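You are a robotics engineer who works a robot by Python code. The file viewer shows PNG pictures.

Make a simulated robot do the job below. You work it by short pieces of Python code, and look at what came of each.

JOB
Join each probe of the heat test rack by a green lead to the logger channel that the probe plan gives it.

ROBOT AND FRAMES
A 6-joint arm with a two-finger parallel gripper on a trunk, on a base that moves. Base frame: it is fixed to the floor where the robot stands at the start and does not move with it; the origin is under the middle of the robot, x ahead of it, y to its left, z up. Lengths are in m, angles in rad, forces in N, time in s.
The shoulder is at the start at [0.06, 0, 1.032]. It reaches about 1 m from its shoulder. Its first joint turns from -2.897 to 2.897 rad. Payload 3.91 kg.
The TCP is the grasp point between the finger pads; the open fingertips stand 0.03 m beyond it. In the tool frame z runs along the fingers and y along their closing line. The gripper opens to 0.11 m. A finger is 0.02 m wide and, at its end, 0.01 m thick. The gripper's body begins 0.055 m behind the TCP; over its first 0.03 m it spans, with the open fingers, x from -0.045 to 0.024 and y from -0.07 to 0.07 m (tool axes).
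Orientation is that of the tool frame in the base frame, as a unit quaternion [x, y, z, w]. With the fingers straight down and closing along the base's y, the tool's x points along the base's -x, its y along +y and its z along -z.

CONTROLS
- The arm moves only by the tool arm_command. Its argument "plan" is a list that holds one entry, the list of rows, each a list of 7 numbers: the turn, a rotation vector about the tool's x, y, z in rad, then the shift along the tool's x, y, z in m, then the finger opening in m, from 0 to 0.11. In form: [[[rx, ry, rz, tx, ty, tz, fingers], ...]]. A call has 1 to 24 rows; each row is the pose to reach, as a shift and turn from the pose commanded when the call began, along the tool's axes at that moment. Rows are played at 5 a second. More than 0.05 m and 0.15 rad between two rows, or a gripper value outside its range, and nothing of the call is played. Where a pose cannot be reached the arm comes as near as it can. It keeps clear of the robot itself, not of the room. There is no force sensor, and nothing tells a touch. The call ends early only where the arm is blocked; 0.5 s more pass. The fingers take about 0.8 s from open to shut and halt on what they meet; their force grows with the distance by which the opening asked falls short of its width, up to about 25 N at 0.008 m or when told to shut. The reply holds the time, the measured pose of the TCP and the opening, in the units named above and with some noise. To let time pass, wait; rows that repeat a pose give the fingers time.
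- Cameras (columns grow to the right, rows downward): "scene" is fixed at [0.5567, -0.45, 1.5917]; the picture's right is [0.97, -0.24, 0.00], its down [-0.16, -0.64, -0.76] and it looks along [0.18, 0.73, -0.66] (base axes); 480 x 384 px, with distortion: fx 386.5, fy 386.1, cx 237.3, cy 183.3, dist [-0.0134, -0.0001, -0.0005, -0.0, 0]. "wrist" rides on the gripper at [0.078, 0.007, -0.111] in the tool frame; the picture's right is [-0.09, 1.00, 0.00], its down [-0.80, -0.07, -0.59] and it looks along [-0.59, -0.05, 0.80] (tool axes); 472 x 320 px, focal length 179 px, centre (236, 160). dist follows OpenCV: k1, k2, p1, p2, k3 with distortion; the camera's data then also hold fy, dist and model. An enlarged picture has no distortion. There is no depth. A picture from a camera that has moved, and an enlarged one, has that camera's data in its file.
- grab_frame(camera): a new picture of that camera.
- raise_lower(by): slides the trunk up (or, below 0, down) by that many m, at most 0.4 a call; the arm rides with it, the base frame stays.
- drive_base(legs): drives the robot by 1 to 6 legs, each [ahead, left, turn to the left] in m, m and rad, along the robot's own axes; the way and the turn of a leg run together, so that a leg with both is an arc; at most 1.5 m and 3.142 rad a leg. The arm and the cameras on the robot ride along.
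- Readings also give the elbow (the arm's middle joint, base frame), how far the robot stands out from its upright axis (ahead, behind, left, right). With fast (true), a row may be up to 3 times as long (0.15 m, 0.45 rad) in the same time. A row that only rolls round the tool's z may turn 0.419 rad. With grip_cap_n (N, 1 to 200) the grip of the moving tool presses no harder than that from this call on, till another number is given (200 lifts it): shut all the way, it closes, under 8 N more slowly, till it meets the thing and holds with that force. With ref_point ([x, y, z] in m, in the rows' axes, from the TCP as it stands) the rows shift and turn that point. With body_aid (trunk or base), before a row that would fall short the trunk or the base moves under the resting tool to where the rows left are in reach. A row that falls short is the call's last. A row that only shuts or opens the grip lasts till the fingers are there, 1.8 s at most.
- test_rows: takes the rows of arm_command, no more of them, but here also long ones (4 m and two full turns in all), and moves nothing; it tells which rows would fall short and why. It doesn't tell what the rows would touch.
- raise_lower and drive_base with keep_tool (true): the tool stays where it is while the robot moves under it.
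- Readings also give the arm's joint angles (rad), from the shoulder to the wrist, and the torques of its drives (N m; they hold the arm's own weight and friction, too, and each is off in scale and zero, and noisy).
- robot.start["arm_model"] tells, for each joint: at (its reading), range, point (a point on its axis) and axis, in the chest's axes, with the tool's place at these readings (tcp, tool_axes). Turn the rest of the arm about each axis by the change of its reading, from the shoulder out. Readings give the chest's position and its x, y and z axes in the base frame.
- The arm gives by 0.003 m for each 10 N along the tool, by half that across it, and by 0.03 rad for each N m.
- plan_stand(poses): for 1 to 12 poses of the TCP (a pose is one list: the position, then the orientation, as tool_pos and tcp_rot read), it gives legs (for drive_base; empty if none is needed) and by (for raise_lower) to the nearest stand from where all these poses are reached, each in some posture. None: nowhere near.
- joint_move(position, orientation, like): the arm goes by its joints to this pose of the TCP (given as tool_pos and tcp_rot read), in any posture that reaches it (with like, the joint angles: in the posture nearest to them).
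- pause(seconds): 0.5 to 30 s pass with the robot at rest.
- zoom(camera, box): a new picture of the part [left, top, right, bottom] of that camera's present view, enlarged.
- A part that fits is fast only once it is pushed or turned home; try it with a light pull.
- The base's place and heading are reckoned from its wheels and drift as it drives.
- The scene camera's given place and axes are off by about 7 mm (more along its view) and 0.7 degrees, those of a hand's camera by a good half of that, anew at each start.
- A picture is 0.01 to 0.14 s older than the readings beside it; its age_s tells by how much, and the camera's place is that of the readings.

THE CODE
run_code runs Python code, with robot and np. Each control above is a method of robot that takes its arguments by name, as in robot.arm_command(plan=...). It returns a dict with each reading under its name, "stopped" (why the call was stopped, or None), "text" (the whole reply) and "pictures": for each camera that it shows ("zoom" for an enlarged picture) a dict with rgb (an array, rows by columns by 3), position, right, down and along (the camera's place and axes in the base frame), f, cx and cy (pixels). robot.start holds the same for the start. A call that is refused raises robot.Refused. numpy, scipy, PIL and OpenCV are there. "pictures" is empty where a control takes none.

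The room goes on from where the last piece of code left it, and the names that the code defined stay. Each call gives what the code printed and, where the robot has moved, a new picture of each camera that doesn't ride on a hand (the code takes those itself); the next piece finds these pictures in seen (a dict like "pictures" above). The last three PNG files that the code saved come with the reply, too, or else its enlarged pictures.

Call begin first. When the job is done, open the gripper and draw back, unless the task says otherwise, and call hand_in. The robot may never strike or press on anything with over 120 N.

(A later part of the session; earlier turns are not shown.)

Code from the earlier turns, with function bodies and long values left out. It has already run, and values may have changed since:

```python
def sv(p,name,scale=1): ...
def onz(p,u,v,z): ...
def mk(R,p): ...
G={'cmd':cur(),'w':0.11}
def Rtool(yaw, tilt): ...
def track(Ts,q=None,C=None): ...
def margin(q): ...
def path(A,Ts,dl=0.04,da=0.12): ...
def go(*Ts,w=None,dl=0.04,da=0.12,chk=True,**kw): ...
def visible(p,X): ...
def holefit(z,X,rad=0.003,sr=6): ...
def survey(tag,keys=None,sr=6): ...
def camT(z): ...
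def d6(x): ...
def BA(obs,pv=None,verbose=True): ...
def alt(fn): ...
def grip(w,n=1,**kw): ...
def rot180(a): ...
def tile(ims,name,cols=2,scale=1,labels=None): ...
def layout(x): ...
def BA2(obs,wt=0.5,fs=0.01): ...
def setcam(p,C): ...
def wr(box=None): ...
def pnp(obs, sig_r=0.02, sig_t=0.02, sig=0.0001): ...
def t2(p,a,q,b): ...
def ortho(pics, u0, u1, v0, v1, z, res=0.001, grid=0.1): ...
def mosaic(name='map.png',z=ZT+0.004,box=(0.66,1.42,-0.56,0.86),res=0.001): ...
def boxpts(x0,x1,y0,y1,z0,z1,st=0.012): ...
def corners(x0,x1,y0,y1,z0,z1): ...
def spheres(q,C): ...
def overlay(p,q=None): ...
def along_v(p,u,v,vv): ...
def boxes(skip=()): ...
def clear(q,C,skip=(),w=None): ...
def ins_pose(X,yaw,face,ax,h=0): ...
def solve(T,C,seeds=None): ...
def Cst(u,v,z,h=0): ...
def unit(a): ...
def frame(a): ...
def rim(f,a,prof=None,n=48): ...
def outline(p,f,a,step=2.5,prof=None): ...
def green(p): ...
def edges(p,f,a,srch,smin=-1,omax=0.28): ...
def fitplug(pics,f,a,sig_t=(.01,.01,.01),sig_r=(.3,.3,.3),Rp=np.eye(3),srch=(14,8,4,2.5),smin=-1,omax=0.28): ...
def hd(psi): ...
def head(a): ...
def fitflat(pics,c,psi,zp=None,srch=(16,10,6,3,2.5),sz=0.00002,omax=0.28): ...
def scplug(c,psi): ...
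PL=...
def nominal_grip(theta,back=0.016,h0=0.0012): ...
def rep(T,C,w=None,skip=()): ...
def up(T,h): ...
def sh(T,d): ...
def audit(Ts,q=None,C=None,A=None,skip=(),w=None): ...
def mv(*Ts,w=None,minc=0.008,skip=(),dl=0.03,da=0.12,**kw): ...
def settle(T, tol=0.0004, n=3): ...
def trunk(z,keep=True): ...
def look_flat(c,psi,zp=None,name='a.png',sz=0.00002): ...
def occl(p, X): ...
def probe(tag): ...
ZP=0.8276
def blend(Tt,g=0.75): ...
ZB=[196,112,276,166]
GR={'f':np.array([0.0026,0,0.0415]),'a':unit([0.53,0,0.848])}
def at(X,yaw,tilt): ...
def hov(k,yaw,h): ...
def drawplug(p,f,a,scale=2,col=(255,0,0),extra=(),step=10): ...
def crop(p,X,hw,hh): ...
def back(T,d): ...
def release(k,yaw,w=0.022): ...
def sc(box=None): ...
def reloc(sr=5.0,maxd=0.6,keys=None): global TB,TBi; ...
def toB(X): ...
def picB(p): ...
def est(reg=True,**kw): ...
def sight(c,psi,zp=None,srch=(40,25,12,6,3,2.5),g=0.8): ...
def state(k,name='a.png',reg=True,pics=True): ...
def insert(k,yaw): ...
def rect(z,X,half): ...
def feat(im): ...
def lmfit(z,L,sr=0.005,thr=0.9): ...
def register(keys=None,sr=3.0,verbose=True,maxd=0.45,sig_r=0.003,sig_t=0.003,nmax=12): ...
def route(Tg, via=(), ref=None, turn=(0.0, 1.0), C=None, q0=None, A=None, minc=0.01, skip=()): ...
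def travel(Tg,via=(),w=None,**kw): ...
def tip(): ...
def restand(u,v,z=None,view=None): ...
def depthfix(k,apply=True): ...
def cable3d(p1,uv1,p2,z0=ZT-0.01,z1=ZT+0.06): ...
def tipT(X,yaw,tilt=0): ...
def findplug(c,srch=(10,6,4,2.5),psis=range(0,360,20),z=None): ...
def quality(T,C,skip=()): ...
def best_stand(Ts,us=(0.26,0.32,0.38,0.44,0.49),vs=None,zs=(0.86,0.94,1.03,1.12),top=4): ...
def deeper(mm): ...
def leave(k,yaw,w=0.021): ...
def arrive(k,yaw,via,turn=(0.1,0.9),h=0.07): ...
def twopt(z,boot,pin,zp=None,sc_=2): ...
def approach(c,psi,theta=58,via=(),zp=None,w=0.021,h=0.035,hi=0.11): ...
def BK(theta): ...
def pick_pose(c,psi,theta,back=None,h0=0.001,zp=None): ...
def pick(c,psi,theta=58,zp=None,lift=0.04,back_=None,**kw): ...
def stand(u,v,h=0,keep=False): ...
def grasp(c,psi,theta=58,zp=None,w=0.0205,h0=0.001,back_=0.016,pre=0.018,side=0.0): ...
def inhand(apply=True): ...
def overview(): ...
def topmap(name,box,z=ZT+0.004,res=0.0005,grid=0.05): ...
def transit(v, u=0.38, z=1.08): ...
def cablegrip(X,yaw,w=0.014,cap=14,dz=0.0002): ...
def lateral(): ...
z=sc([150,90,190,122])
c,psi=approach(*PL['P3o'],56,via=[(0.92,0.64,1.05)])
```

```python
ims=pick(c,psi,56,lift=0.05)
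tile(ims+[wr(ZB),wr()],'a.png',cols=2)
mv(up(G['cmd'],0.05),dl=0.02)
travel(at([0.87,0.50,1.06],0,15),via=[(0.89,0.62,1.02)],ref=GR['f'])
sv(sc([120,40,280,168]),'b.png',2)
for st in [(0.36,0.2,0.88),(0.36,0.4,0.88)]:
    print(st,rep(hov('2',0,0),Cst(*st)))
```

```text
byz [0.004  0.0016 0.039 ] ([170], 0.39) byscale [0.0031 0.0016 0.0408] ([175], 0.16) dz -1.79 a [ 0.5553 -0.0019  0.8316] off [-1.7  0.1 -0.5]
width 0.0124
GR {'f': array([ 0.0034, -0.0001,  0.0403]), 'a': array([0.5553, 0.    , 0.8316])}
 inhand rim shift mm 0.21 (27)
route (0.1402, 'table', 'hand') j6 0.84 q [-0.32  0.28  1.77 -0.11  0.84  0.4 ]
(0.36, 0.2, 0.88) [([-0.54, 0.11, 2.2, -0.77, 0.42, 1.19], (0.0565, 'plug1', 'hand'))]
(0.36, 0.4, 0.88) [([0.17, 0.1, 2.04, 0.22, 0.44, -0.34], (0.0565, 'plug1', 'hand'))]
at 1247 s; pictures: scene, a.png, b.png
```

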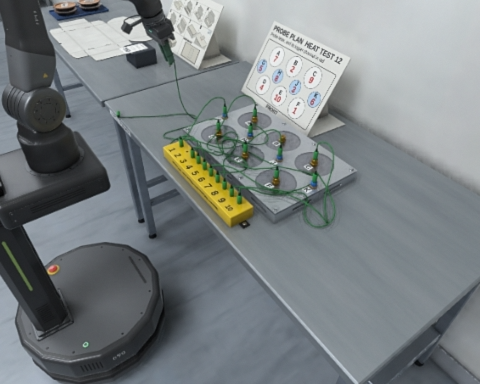

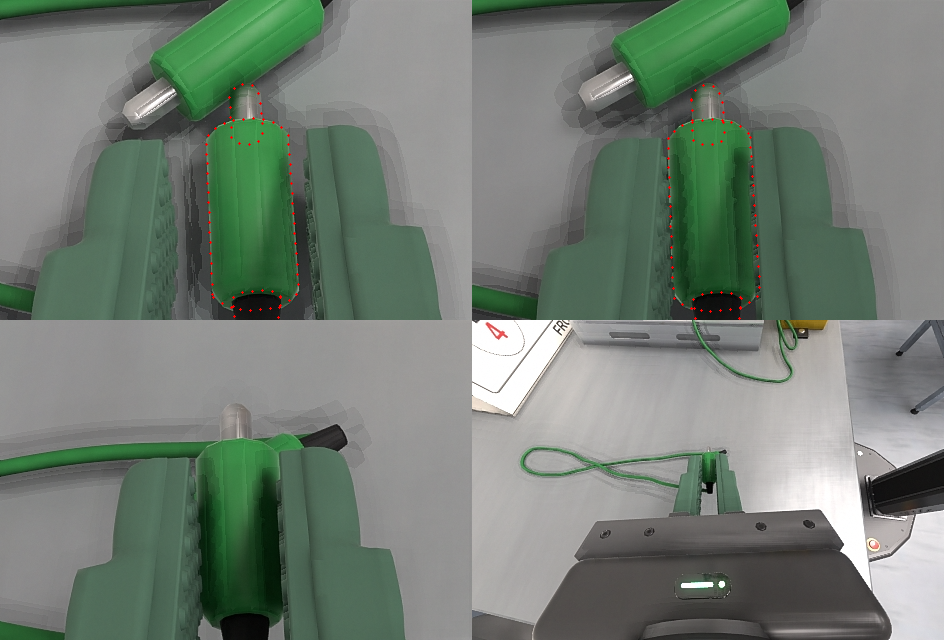

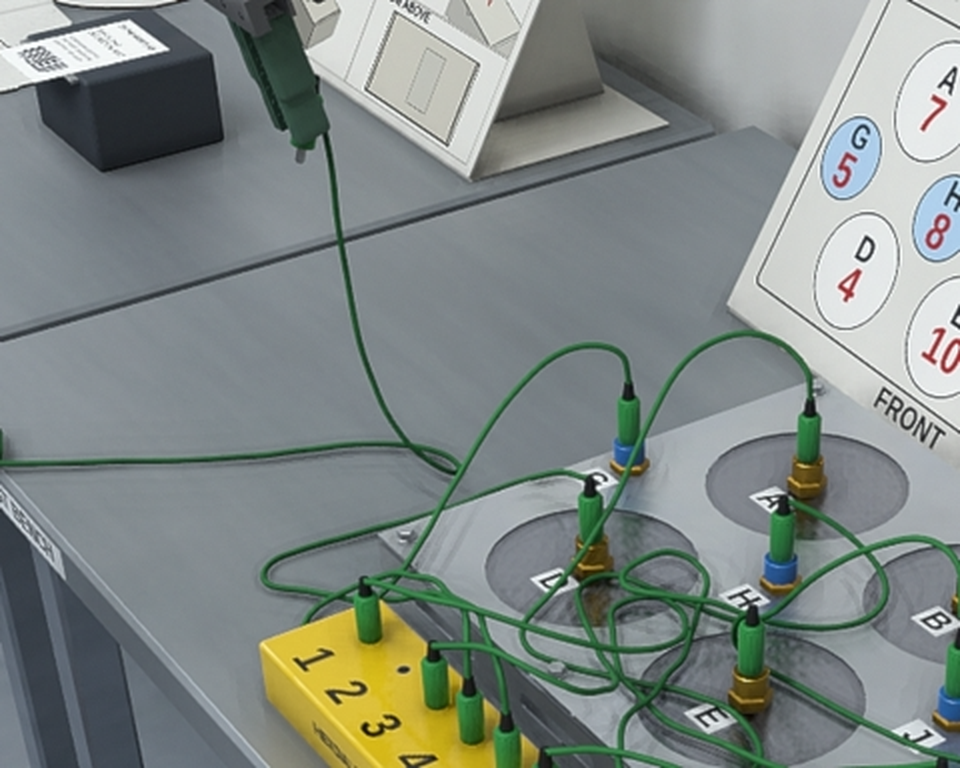

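```python
z=sc([100,95,160,143]);sv(z,'a.png',2)
```

```text
at 1247 s; pictures: a.png
```

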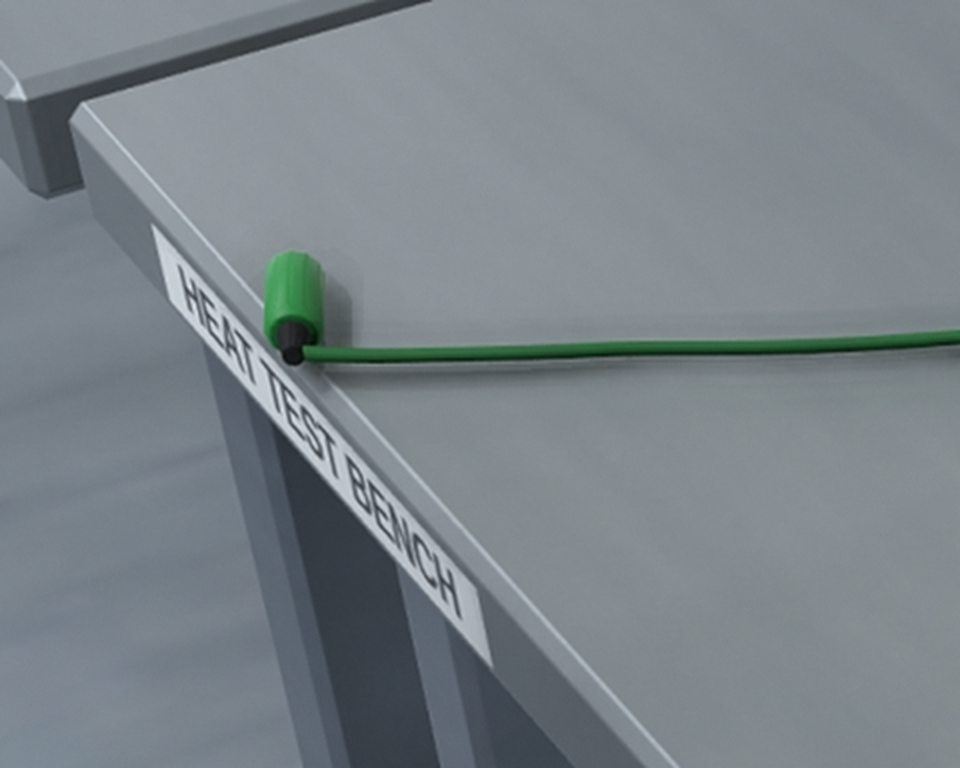

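```python
print(onz(z,292/2,355/2,ZP))
mv(at([0.95,0.56,1.20],0,35),at([1.06,0.60,1.27],0,45),dl=0.02)
sv(sc([90,0,290,160]),'a.png',2)
```

```text
[0.7143 0.6737 0.8276]
at 1251 s; pictures: scene, a.png
```

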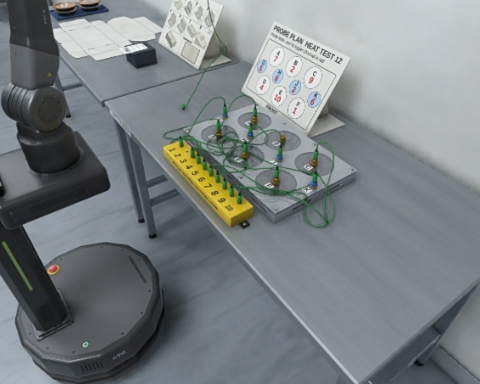

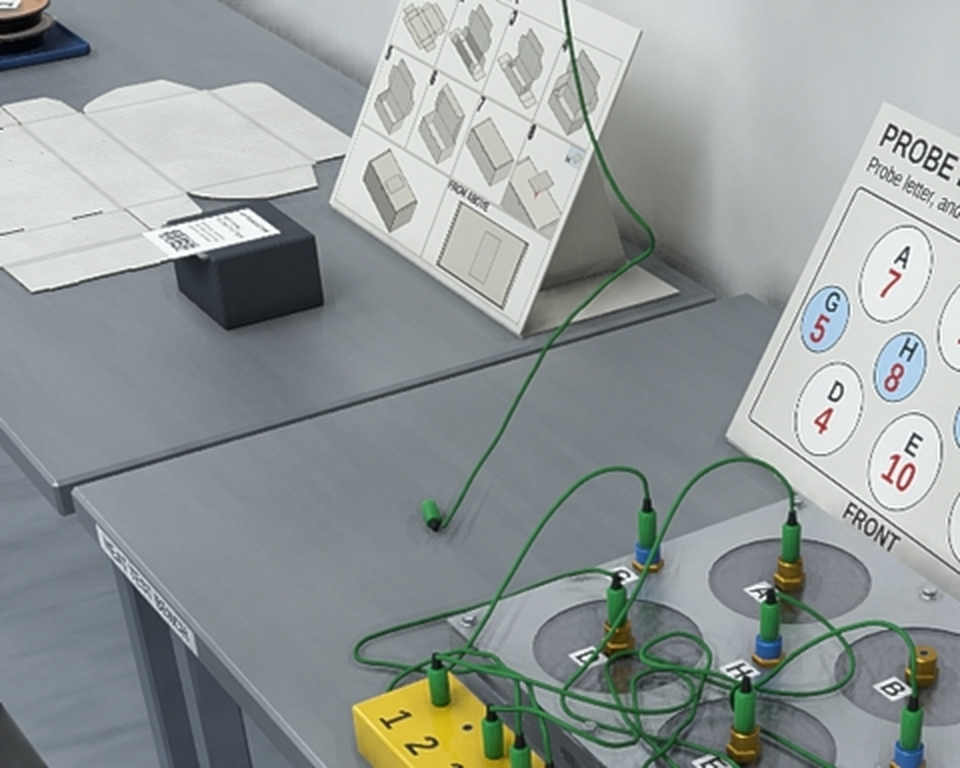

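```python
mv(at([0.98,0.45,1.24],0,38),at([0.90,0.36,1.18],0,34),dl=0.02)
a=sc([90,0,290,160])
stand(0.36,0.40,keep=True);trunk(0.88)
mv(at([0.83,0.31,1.08],0,34),dl=0.02)
reloc(sr=8.0)
tile([a,sc([90,40,290,200])],'a.png',scale=1.6)
```

```text
chest [0.3616 0.4012 1.0776]
reg lD,lH,lF,lB,B,lC 0.03 true-read [-3.4282 -0.857   1.0156] [ 0.0043  0.0152 -0.0722]
at 1264 s; pictures: scene, a.png
```

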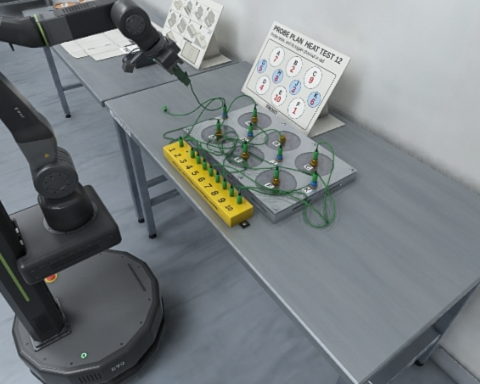

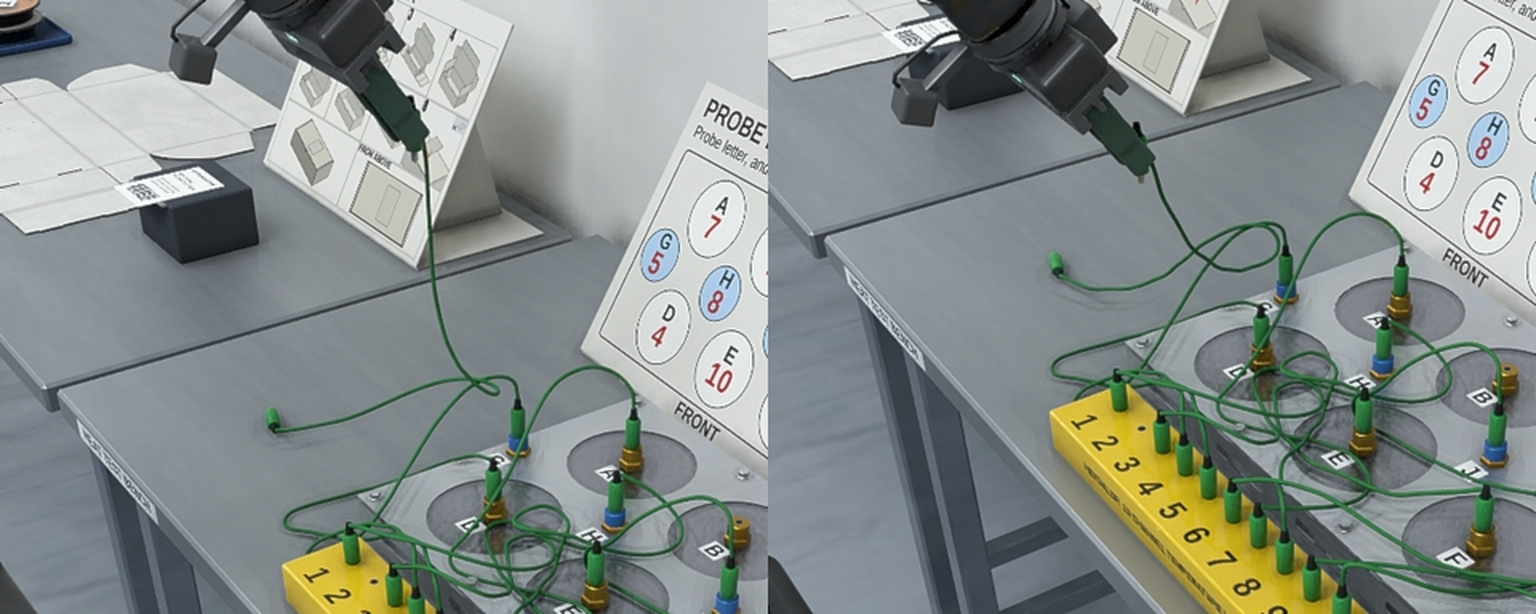

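```python
arrive('2',0,via=[(0.78,0.293,0.99)])
sv(sc([110,70,290,214]),'b.png',2);sv(wr(),'c.png',2)
```

```text
route (0.1147, 'plug1', 'hand') j6 0.66 q [ 0.18 -0.02  1.92  0.15  0.66 -0.26]
 inhand rim shift mm -0.23 (28)
 depthfix px [1.2 1.1 1.  1.2 1.4 2.1 2.8] gain 1.59 -> 0.77 mm
 face-hole [ 1.51 -0.02 21.51] cmd z 22.2 axis [ 0.001 -0.   ] w 0.0124 tq [-6.33 -5.8 ] reg d2,d1,d3,d4,2,d5,d6,d7,lG 0.02
at 1267 s; pictures: scene, a.png, b.png, c.png
```

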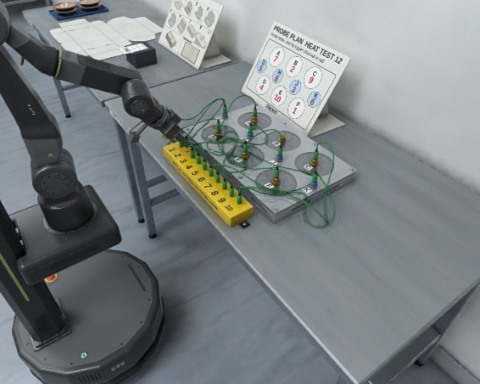

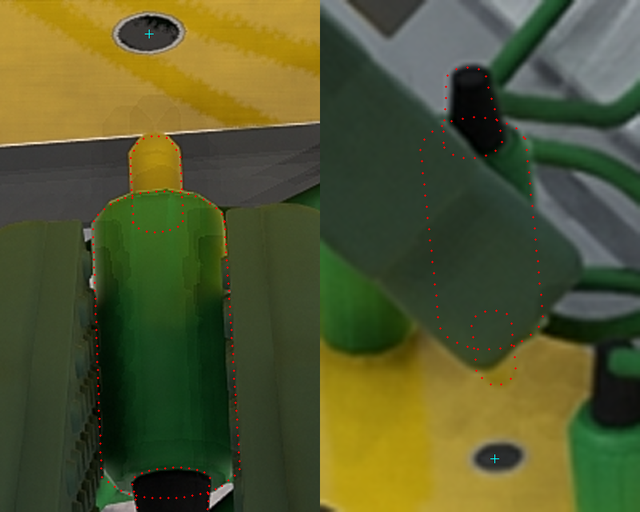

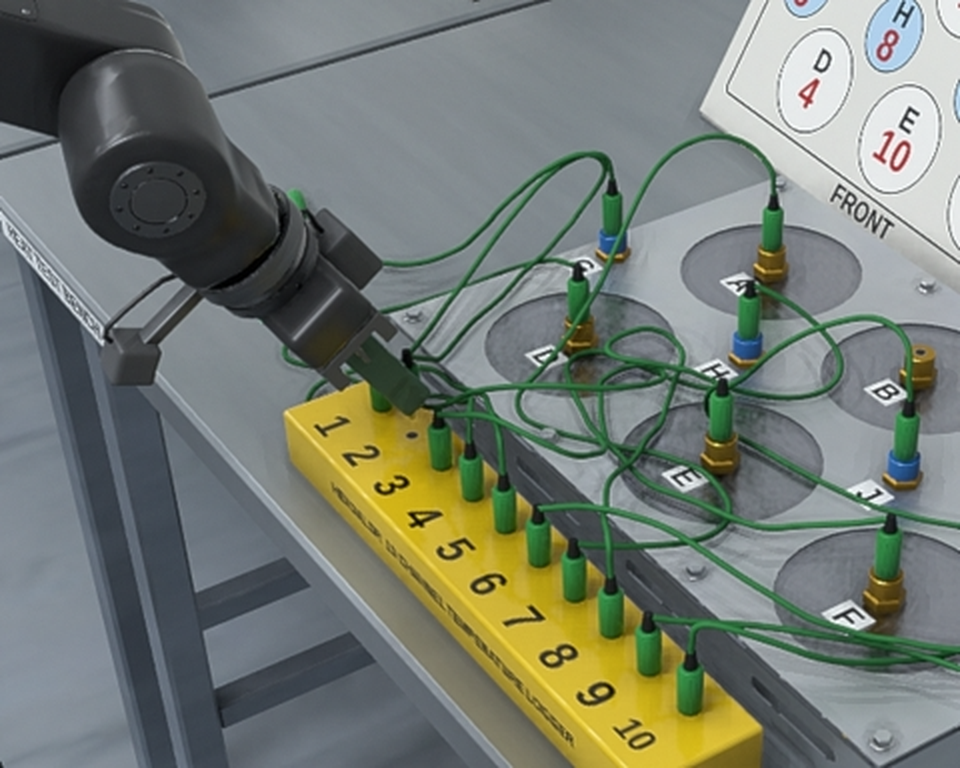

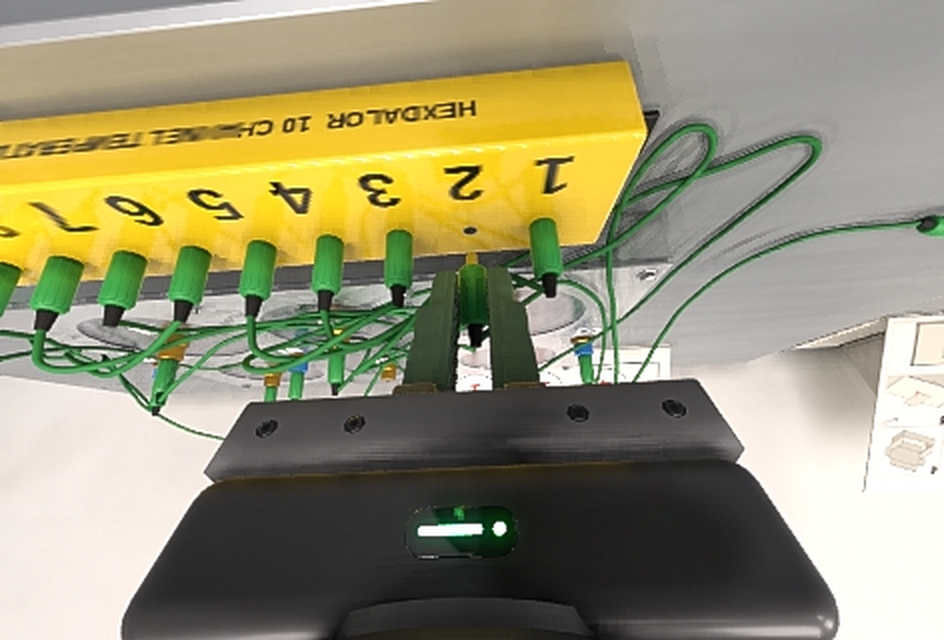

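```python
deeper(0.4)
d=insert('2',0);print(d)
```

```text
inhand rim shift mm 0.01 (28)
 face-hole [ 1.87 -0.01 21.31] cmd z 22.0 axis [ 0.001 -0.   ] w 0.0124 tq [-6.33 -5.8 ] reg d2,d1,d3,d4,2,d5,d6,d7,lG 0.02
 face-hole [ 0.13  1.37 13.58] cmd z 13.0 axis [ 0.002 -0.   ] w 0.0124 tq [-5.97 -5.48] reg d2,d1,d3,d4,2,d5,d6,d7,lG 0.02
 face-hole [ 0.27 -0.19 13.38] cmd z 13.0 axis [ 0.002 -0.   ] w 0.0124 tq [-5.83 -5.76] reg d2,d1,d3,d4,2,d5,d6,d7,lG 0.03
 face-hole [0.23 0.1  5.89] cmd z 4.5 axis [ 0.005 -0.003] w 0.0124 tq [-4.37 -3.97] reg d2,d1,d3,d4,d5,d6,d7 0.03
 inhand rim shift mm -0.01 (28)
 face-hole [ 0.18  0.07 -0.09] cmd z -5.5 axis [ 0.015 -0.001] w 0.0124 tq [ 0.08 -0.52] reg d2,d1,d3,d4,d5,d6,d7 0.03
 face-hole [ 0.21  0.07 -0.18] cmd z 0.8 axis [ 0.003 -0.001] w 0.0124 tq [-7.06 -5.09] reg d2,d1,d3,d4,d5,d6,d7 0.02
 face-hole [ 0.16  0.07 -0.1 ] cmd z -5.0 axis [ 0.009 -0.001] w 0.0124 tq [-1.2  -1.82] reg d2,d1,d3,d4,d5,d6,d7 0.03
 inhand rim shift mm -0.02 (28)
[ 0.1594  0.0716 -0.0963]
at 1272 s; pictures: scene, a.png
```

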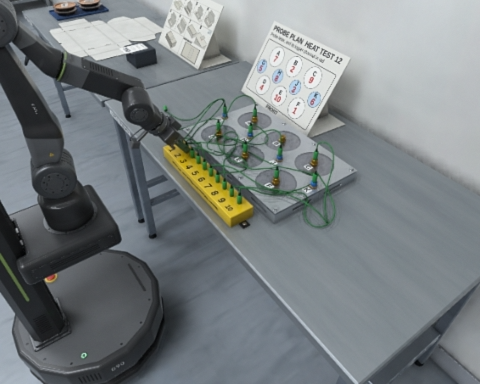

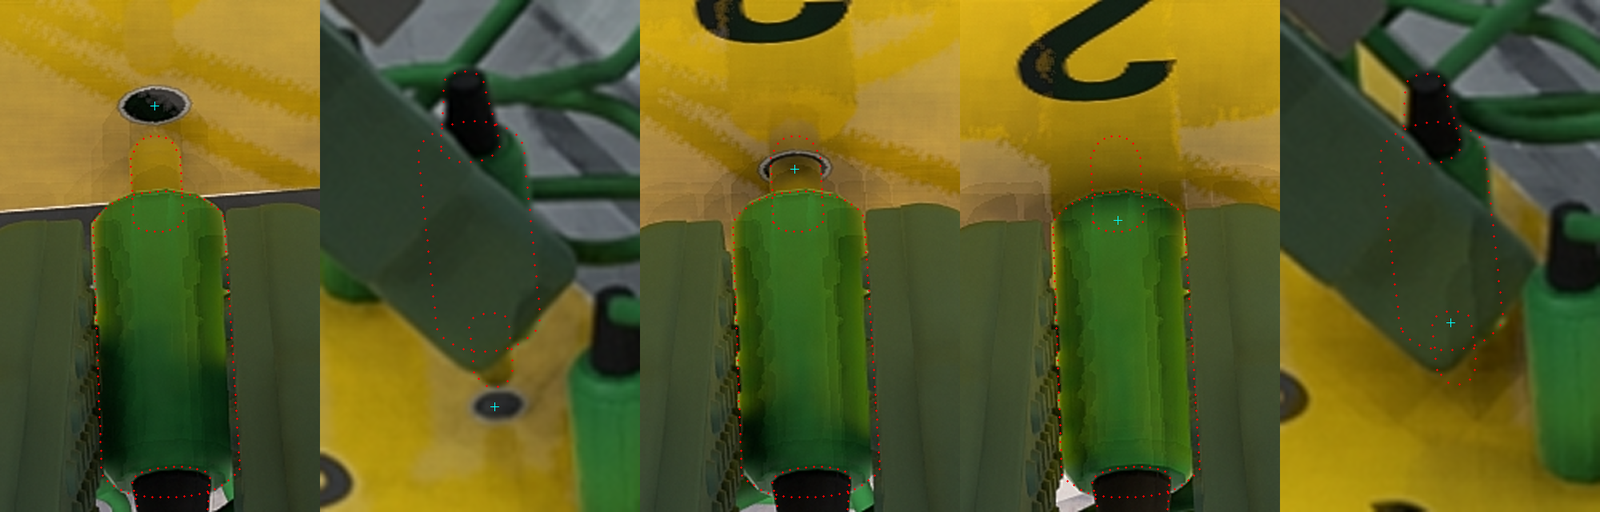

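```python
leave('2',0)
mv(up(G['cmd'],0.16));trunk(1.08)
travel(mk(Rtool(0,-20),[1.02,0.52,1.14]),w=0.08,via=[(0.85,0.45,1.15)])
pics=topmap('a.png',(0.76,1.16,0.22,0.78),res=0.0005)
z=sc([145,90,245,170]);sv(z,'b.png',2)
```

```text
DEVIATION [0.0233 0.0018 0.0355] [-0.0006  0.0008  0.0015]
time_s: 1277.1
tool_pos: [0.5961, 0.5149, 1.0763]
tcp_rot: [-0.153, 0.945, 0.047, 0.286]
width: 0.0214
joint angles: [0.218, -0.234, 0.0, 1.754, 0.131, 1.047, -0.234]
joint torques: [-0.28, -0.29, -0.07, -7.7, -1.01, -0.51, 0.46]
elbow: [0.1197, 0.4996, 1.287]
out of reach, approached as far as the arm can: row 5 (row 5: the arm would meet the robot's body; short by 0.014 m and 0.0 rad)
joints allow a turn about the tool's z of: [3.142, -2.618]
trunk travel left (down, up): [-0.295, 0.245]
robot x, y, heading: [0.2126, 0.4996, 0.34]
stands out: [0.393, 0.28, 0.28, 0.28]
chest position: [0.2111, 0.4965, 0.8796]
chest axes: [[0.9437, 0.3308, 0.0004], [-0.3308, 0.9437, 0.0001], [-0.0004, -0.0002, 1.0]]
Traceback (most recent call last):
  File "code186", line 2, in <module>
    mv(up(G['cmd'],0.16));trunk(1.08)
    ~~^^^^^^^^^^^^^^^^^^^
  File "code24", line 13, in mv
    return go(*Ts,w=w,dl=dl,da=da,chk=False,**kw)
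  File "code7", line 20, in go
    return play(P,[G['w'] if w is None else w]*len(P),**kw)
  File "code5", line 33, in play
    print('DEVIATION',D[:3,3],rv(D[:3,:3]));print(r['text']);G['cmd']=cur();raise RuntimeError('move fell short')
                                                                            ^^^^^^^^^^^^^^^^^^^^^^^^^^^^^^^^^^^^^
RuntimeError: move fell short
at 1277 s; pictures: scene
```

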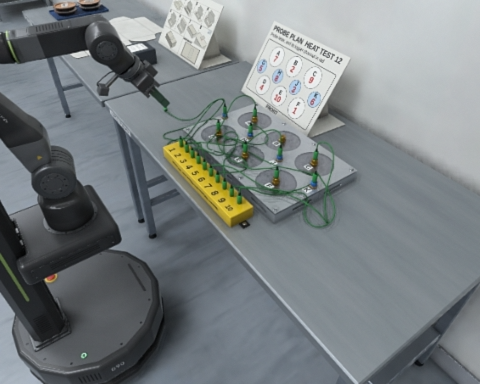

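```python
mv(sh(G['cmd'],[0.08,0.06,0.04]))
trunk(1.08)
travel(mk(Rtool(0,-20),[1.02,0.52,1.14]),w=0.08,via=[(0.88,0.45,1.15)])
pics=topmap('a.png',(0.76,1.16,0.22,0.78),res=0.0005)
z=sc([145,90,245,170]);sv(z,'b.png',2)
```

```text
route (0.2327, 'board5', 'hand') j6 0.61 q [-0.25  0.94  0.59  0.1   1.95  0.29]
at 1285 s; pictures: scene, a.png, b.png
```

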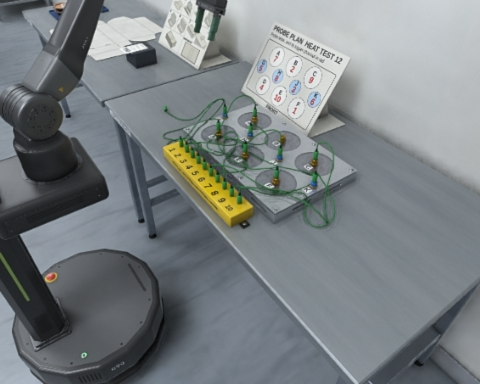

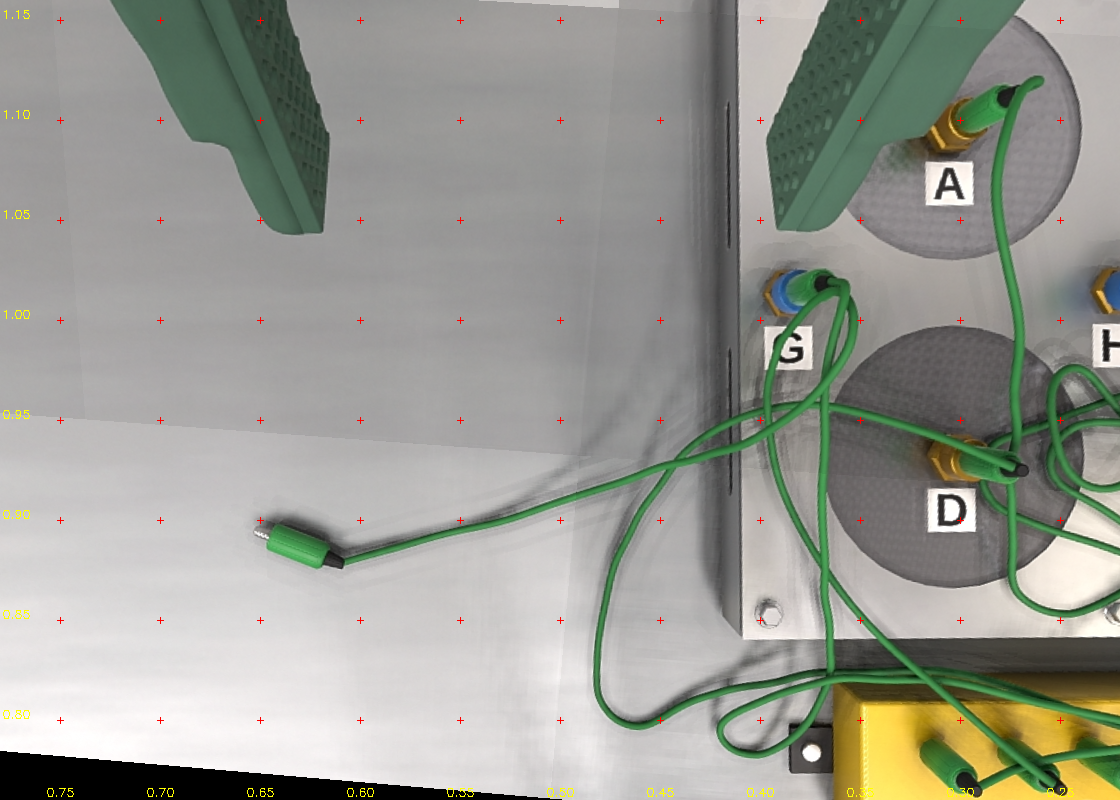

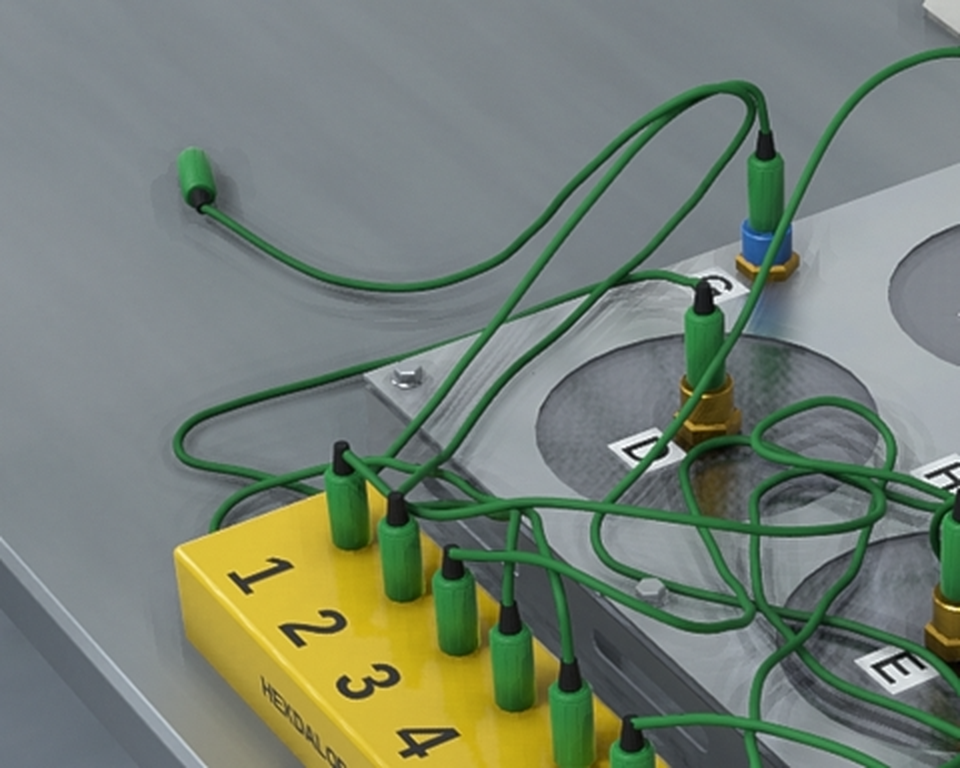

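```python
c,psi,qq,z=scplug(np.array([0.887,0.631,ZP]),71);print(c,psi,qq)
PL['P3i']=(np.array([0.887,0.631,ZP]),71.0)
for th in (58,54,50):
  for st in [(0.36,0.40,1.08),(0.38,0.52,1.08),(0.38,0.52,0.95)]:
    print(th,st,rep(pick_pose(*PL['P3i'],th),Cst(*st)))
for yaw in (-25,0,25,65,100,125):
  for st in [(0.45,0.1,0.92),(0.51,-0.05,0.95),(0.51,0.1,1.05)]:
    print('B',yaw,st,rep(hov('B',yaw,0),Cst(*st)))
```

```text
[0.8889 0.6297 0.8276] 69.22858457399344 ([35], 0.29)
58 (0.36, 0.4, 1.08) [([-0.1, 1.08, 1.62, 1.68, 0.89, 0.53], (0.0235, 'table', 'hand'))]
58 (0.38, 0.52, 1.08) [([0.17, 1.07, 1.66, 1.47, 1.0, 0.49], (0.0235, 'table', 'hand'))]
58 (0.38, 0.52, 0.95) [([0.15, 0.73, 1.72, 1.32, 1.04, 0.81], (0.0235, 'table', 'hand'))]
54 (0.36, 0.4, 1.08) [([-0.12, 1.04, 1.62, 1.63, 0.82, 0.61], (0.0307, 'table', 'hand'))]
54 (0.38, 0.52, 1.08) [([0.14, 1.04, 1.67, 1.43, 0.93, 0.54], (0.0307, 'table', 'hand'))]
54 (0.38, 0.52, 0.95) [([0.12, 0.7, 1.72, 1.25, 0.98, 0.89], (0.0307, 'table', 'hand'))]
50 (0.36, 0.4, 1.08) [([-0.16, 1.01, 1.61, 1.56, 0.74, 0.7], (0.0377, 'table', 'hand'))]
50 (0.38, 0.52, 1.08) [([0.11, 1.0, 1.68, 1.39, 0.86, 0.61], (0.0377, 'table', 'hand'))]
50 (0.38, 0.52, 0.95) [([0.08, 0.67, 1.72, 1.19, 0.93, 0.98], (0.0377, 'table', 'hand'))]
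B -25 (0.45, 0.1, 0.92) [([-0.37, 0.58, 1.65, -0.75, 0.62, 1.36], (0.0328, 'plugH', 'hand'))]
B -25 (0.51, -0.05, 0.95) [([-0.69, 0.64, 1.66, -0.82, 0.75, 1.72], (0.0328, 'plugH', 'hand'))]
B -25 (0.51, 0.1, 1.05) [([-0.3, 0.73, 1.96, -1.61, 0.38, 2.25], (0.0328, 'plugH', 'hand'))]
B 0 (0.45, 0.1, 0.92) [([-0.28, 0.53, 1.68, -0.41, 0.4, 0.62], (0.0254, 'plugE', 'hand'))]
B 0 (0.51, -0.05, 0.95) [([-0.61, 0.57, 1.79, -0.87, 0.43, 1.35], (0.0254, 'plugE', 'hand'))]
B 0 (0.51, 0.1, 1.05) []
B 25 (0.45, 0.1, 0.92) [([-0.16, 0.53, 1.54, 0.31, 0.52, -0.5], (0.0324, 'plugJ', 'hand'))]
B 25 (0.51, -0.05, 0.95) [([-0.53, 0.53, 1.74, -0.19, 0.29, 0.27], (0.0324, 'plugJ', 'hand'))]
B 25 (0.51, 0.1, 1.05) [([-0.15, 0.67, 1.74, 0.79, 0.23, -1.02], (0.0324, 'plugJ', 'hand'))]
B 65 (0.45, 0.1, 0.92) [([-0.0, 0.64, 1.29, 0.63, 1.03, -1.41], (0.0328, 'plugJ', 'hand'))]
B 65 (0.51, -0.05, 0.95) [([-0.32, 0.59, 1.48, 0.64, 0.75, -1.22], (0.0328, 'plugJ', 'hand'))]
B 65 (0.51, 0.1, 1.05) [([0.02, 0.76, 1.53, 0.82, 0.77, -1.74], (0.0328, 'plugJ', 'hand'))]
B 100 (0.45, 0.1, 0.92) [([0.01, 0.81, 1.01, 0.58, 1.47, -1.86], (0.0265, 'plugC', 'hand'))]
B 100 (0.51, -0.05, 0.95) [([-0.25, 0.73, 1.23, 0.64, 1.21, -1.73], (0.0265, 'plugC', 'hand'))]
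B 100 (0.51, 0.1, 1.05) [([0.02, 0.88, 1.3, 0.63, 1.17, -2.08], (0.0265, 'plugC', 'hand'))]
B 125 (0.45, 0.1, 0.92) [([-0.03, 0.92, 0.8, 0.49, 1.75, -2.15], (0.0486, 'board1', 'hand'))]
B 125 (0.51, -0.05, 0.95) [([-0.27, 0.84, 1.04, 0.55, 1.5, -2.02], (0.0486, 'board1', 'hand'))]
B 125 (0.51, 0.1, 1.05) [([-0.03, 0.97, 1.13, 0.49, 1.42, -2.32], (0.0486, 'board1', 'hand'))]
at 1285 s; pictures: 4925_zoom.png
```

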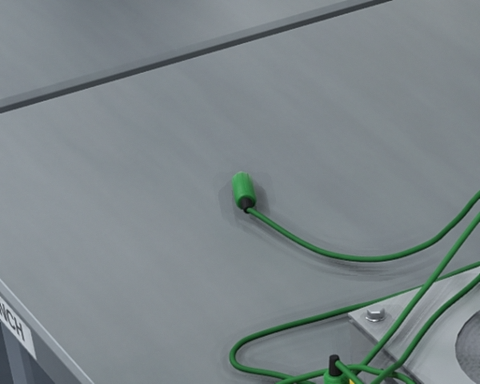

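```python
c,psi=approach(np.array([0.888,0.630,ZP]),70,54,via=[(0.92,0.64,1.08)],h=0.035)
```

```text
[([-0.1, 1.04, 1.63, 1.65, 0.81, 0.6], (0.0307, 'table', 'hand'))]
route (0.1407, 'table', 'hand') j6 0.8 q [-0.13  0.76  1.67  1.45  0.8   0.92]
plug [0.8871 0.6306 0.8276] 68.6 ([152], 0.16) shift [-0.9  0.6 -0. ]
at 1292 s; pictures: scene, a.png
```

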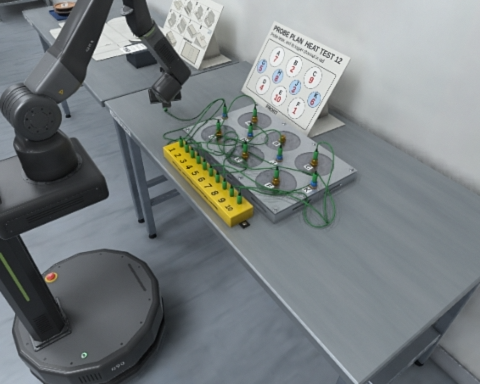

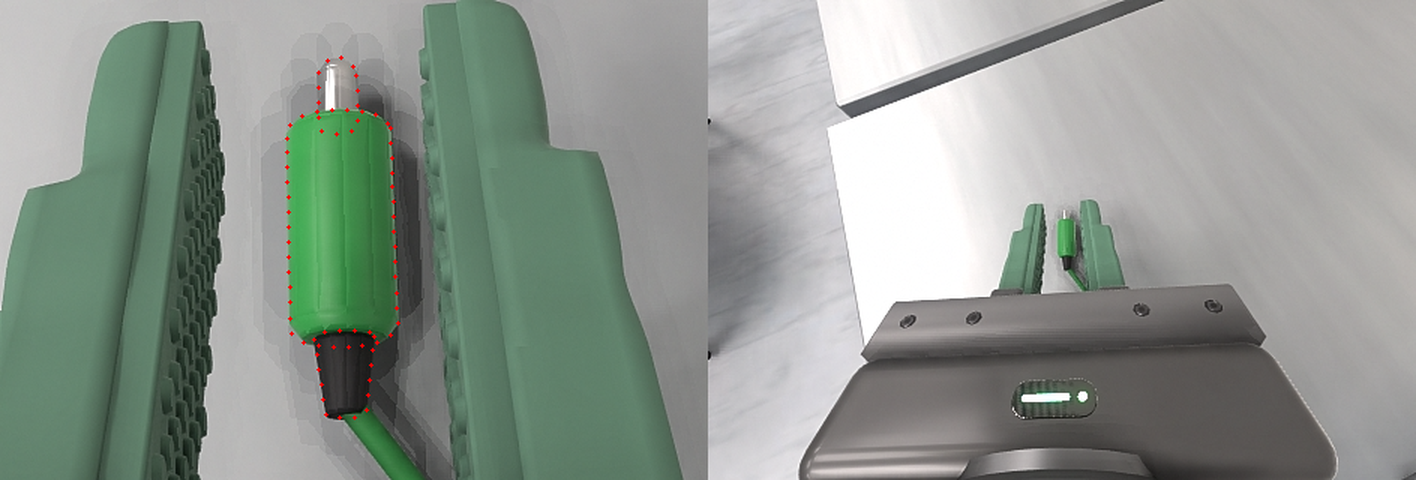

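```python
ims=pick(c,psi,54,lift=0.05)
tile(ims+[wr(ZB),wr()],'a.png',cols=2)
mv(up(G['cmd'],0.08),dl=0.02)
travel(at([0.88,0.45,1.24],0,34),via=[(0.88,0.58,1.10)],ref=GR['f'],turn=(0.1,1.0))
sv(sc([110,0,330,176]),'b.png',2)
```

```text
byz [ 0.0044 -0.0003  0.0413] ([169], 0.13) byscale [ 0.0043 -0.0003  0.0416] ([172], 0.16) dz -0.35 a [ 0.5918 -0.0016  0.8061] off [-0.1  0.7 -1. ]
width 0.0124
GR {'f': array([ 0.0043, -0.0001,  0.0415]), 'a': array([0.5918, 0.    , 0.8061])}
 inhand rim shift mm 0.42 (28)
route (0.1694, 'rack', 'hand') j6 0.8 q [-0.32  0.04  1.61 -0.23  0.94  0.42]
at 1304 s; pictures: scene, a.png, b.png
```

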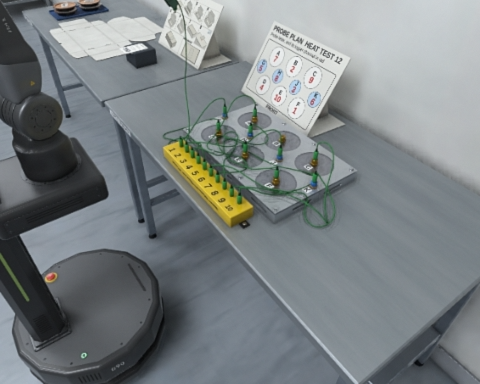

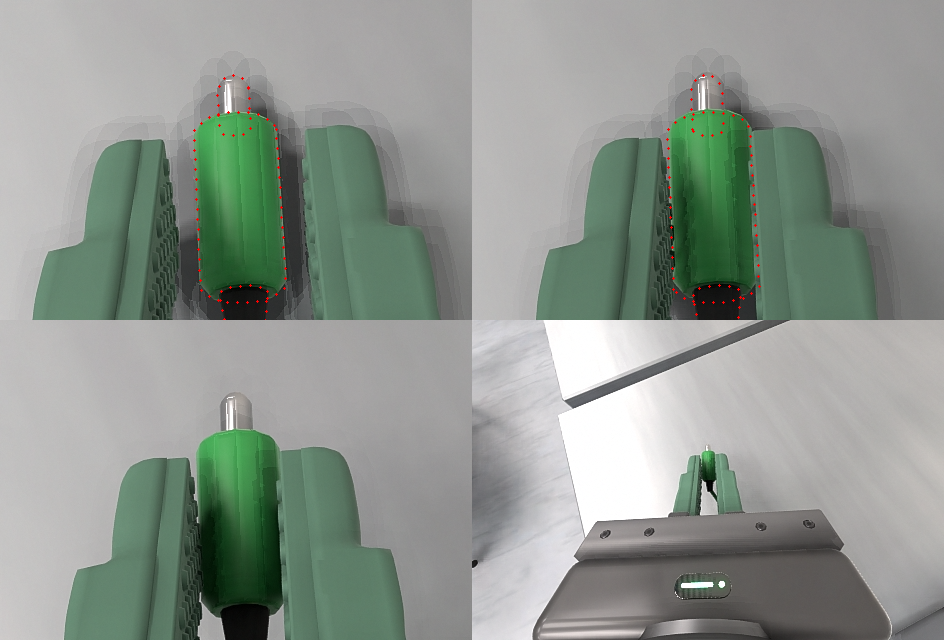

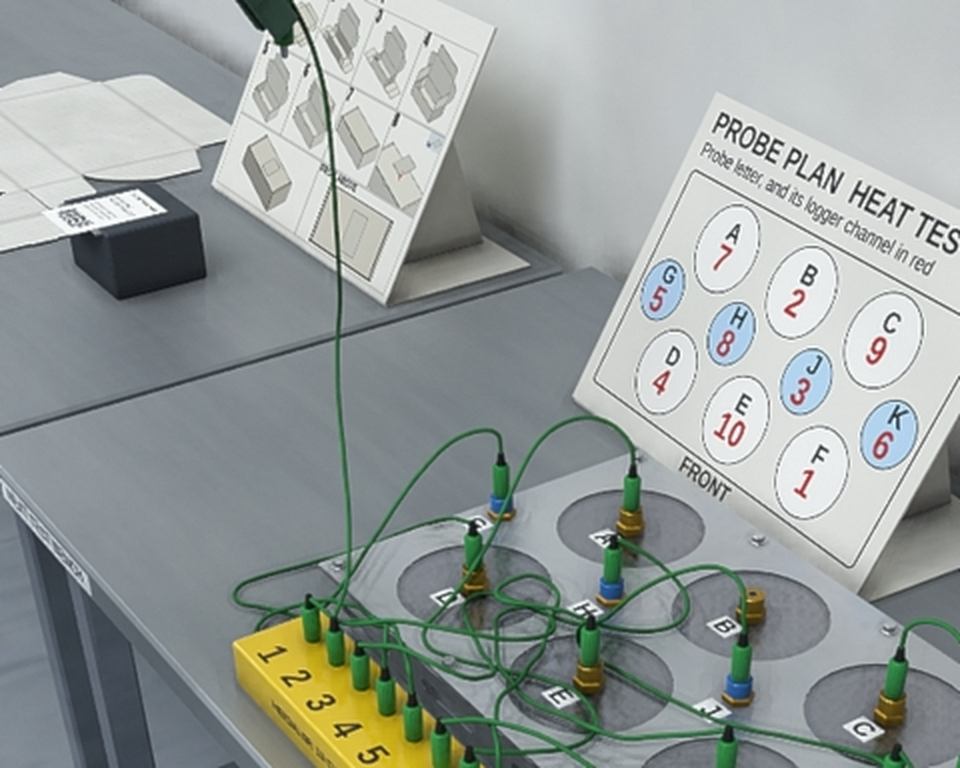

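```python
mv(at([0.88,0.28,1.30],0,36),dl=0.02)
stand(0.38,0.12,keep=True)
mv(at([0.98,0.20,1.25],20,34),dl=0.02)
stand(0.49,0.03,keep=True)
travel(at([1.09,0.15,1.13],125,36),ref=GR['f'],via=[(1.03,0.17,1.21)])
trunk(0.97)
reloc(sr=8.0)
sv(sc([150,20,390,212]),'a.png',2);sv(wr(),'b.png',2)
```

```text
chest [0.3802 0.1259 1.0801]
chest [0.4874 0.0284 1.0792]
route (0.1439, 'board5', 'hand') j6 1.01 q [-0.09  0.77  0.82  0.56  1.85 -2.01]
reg lH,lA,lG 0.00 true-read [ 4.1728 -9.5136 -0.1677] [ 0.0335 -0.1018  0.0637]
at 1325 s; pictures: scene, a.png, b.png
```

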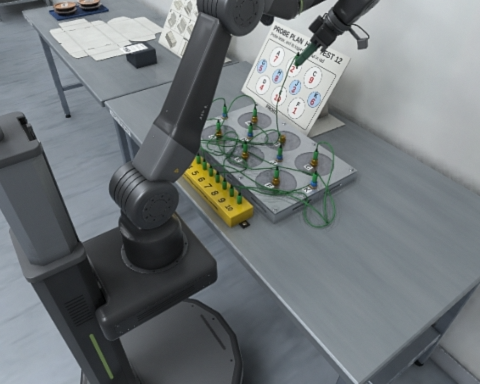

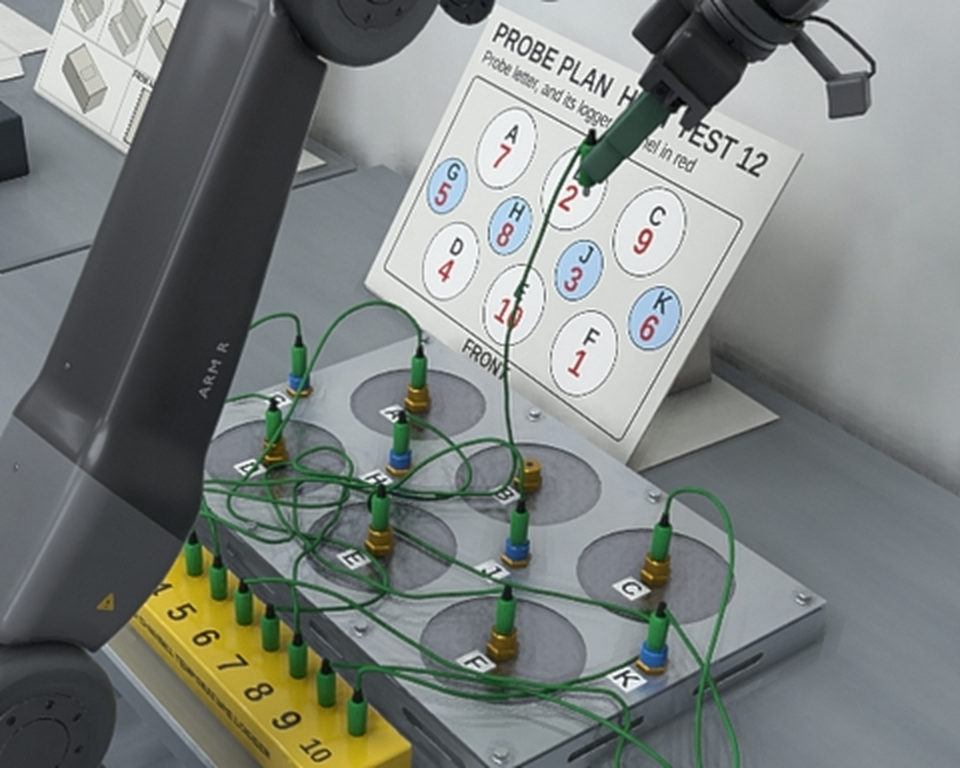

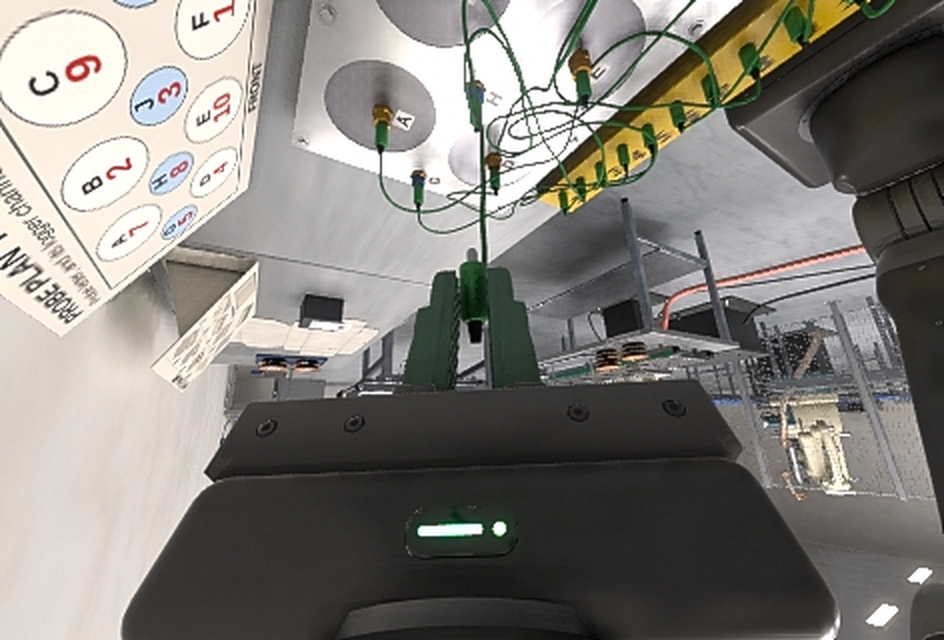

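```python
mv(sh(hov('B',125,0.12),[0.008,-0.008,0]),dl=0.02)
reloc(sr=6.0)
sv(wr(),'b.png',2)
arrive('B',125,via=[],h=0.06)
sv(sc([200,60,380,204]),'c.png',2)
```

```text
reg lH,lA,lG 0.00 true-read [ 0.1973 -0.8496  0.2629] [ 0.0237 -0.191   0.0285]
route (0.0732, 'board3', 'hand') j6 1.59 q [-0.13  0.87  0.99  0.56  1.59 -2.12]
 inhand rim shift mm 0.06 (22)
 depthfix px [-4.4 -4.7 -5.3 -5.1 -5.2 -5.2 -5.3] gain -1.65 -> 3.12 mm
 face-hole [ 0.5   0.06 22.57] cmd z 21.9 axis [-0. -0.] w 0.0124 tq [-25.82  -5.19] reg B,lA 0.00
at 1329 s; pictures: scene, b.png, a.png, c.png
```

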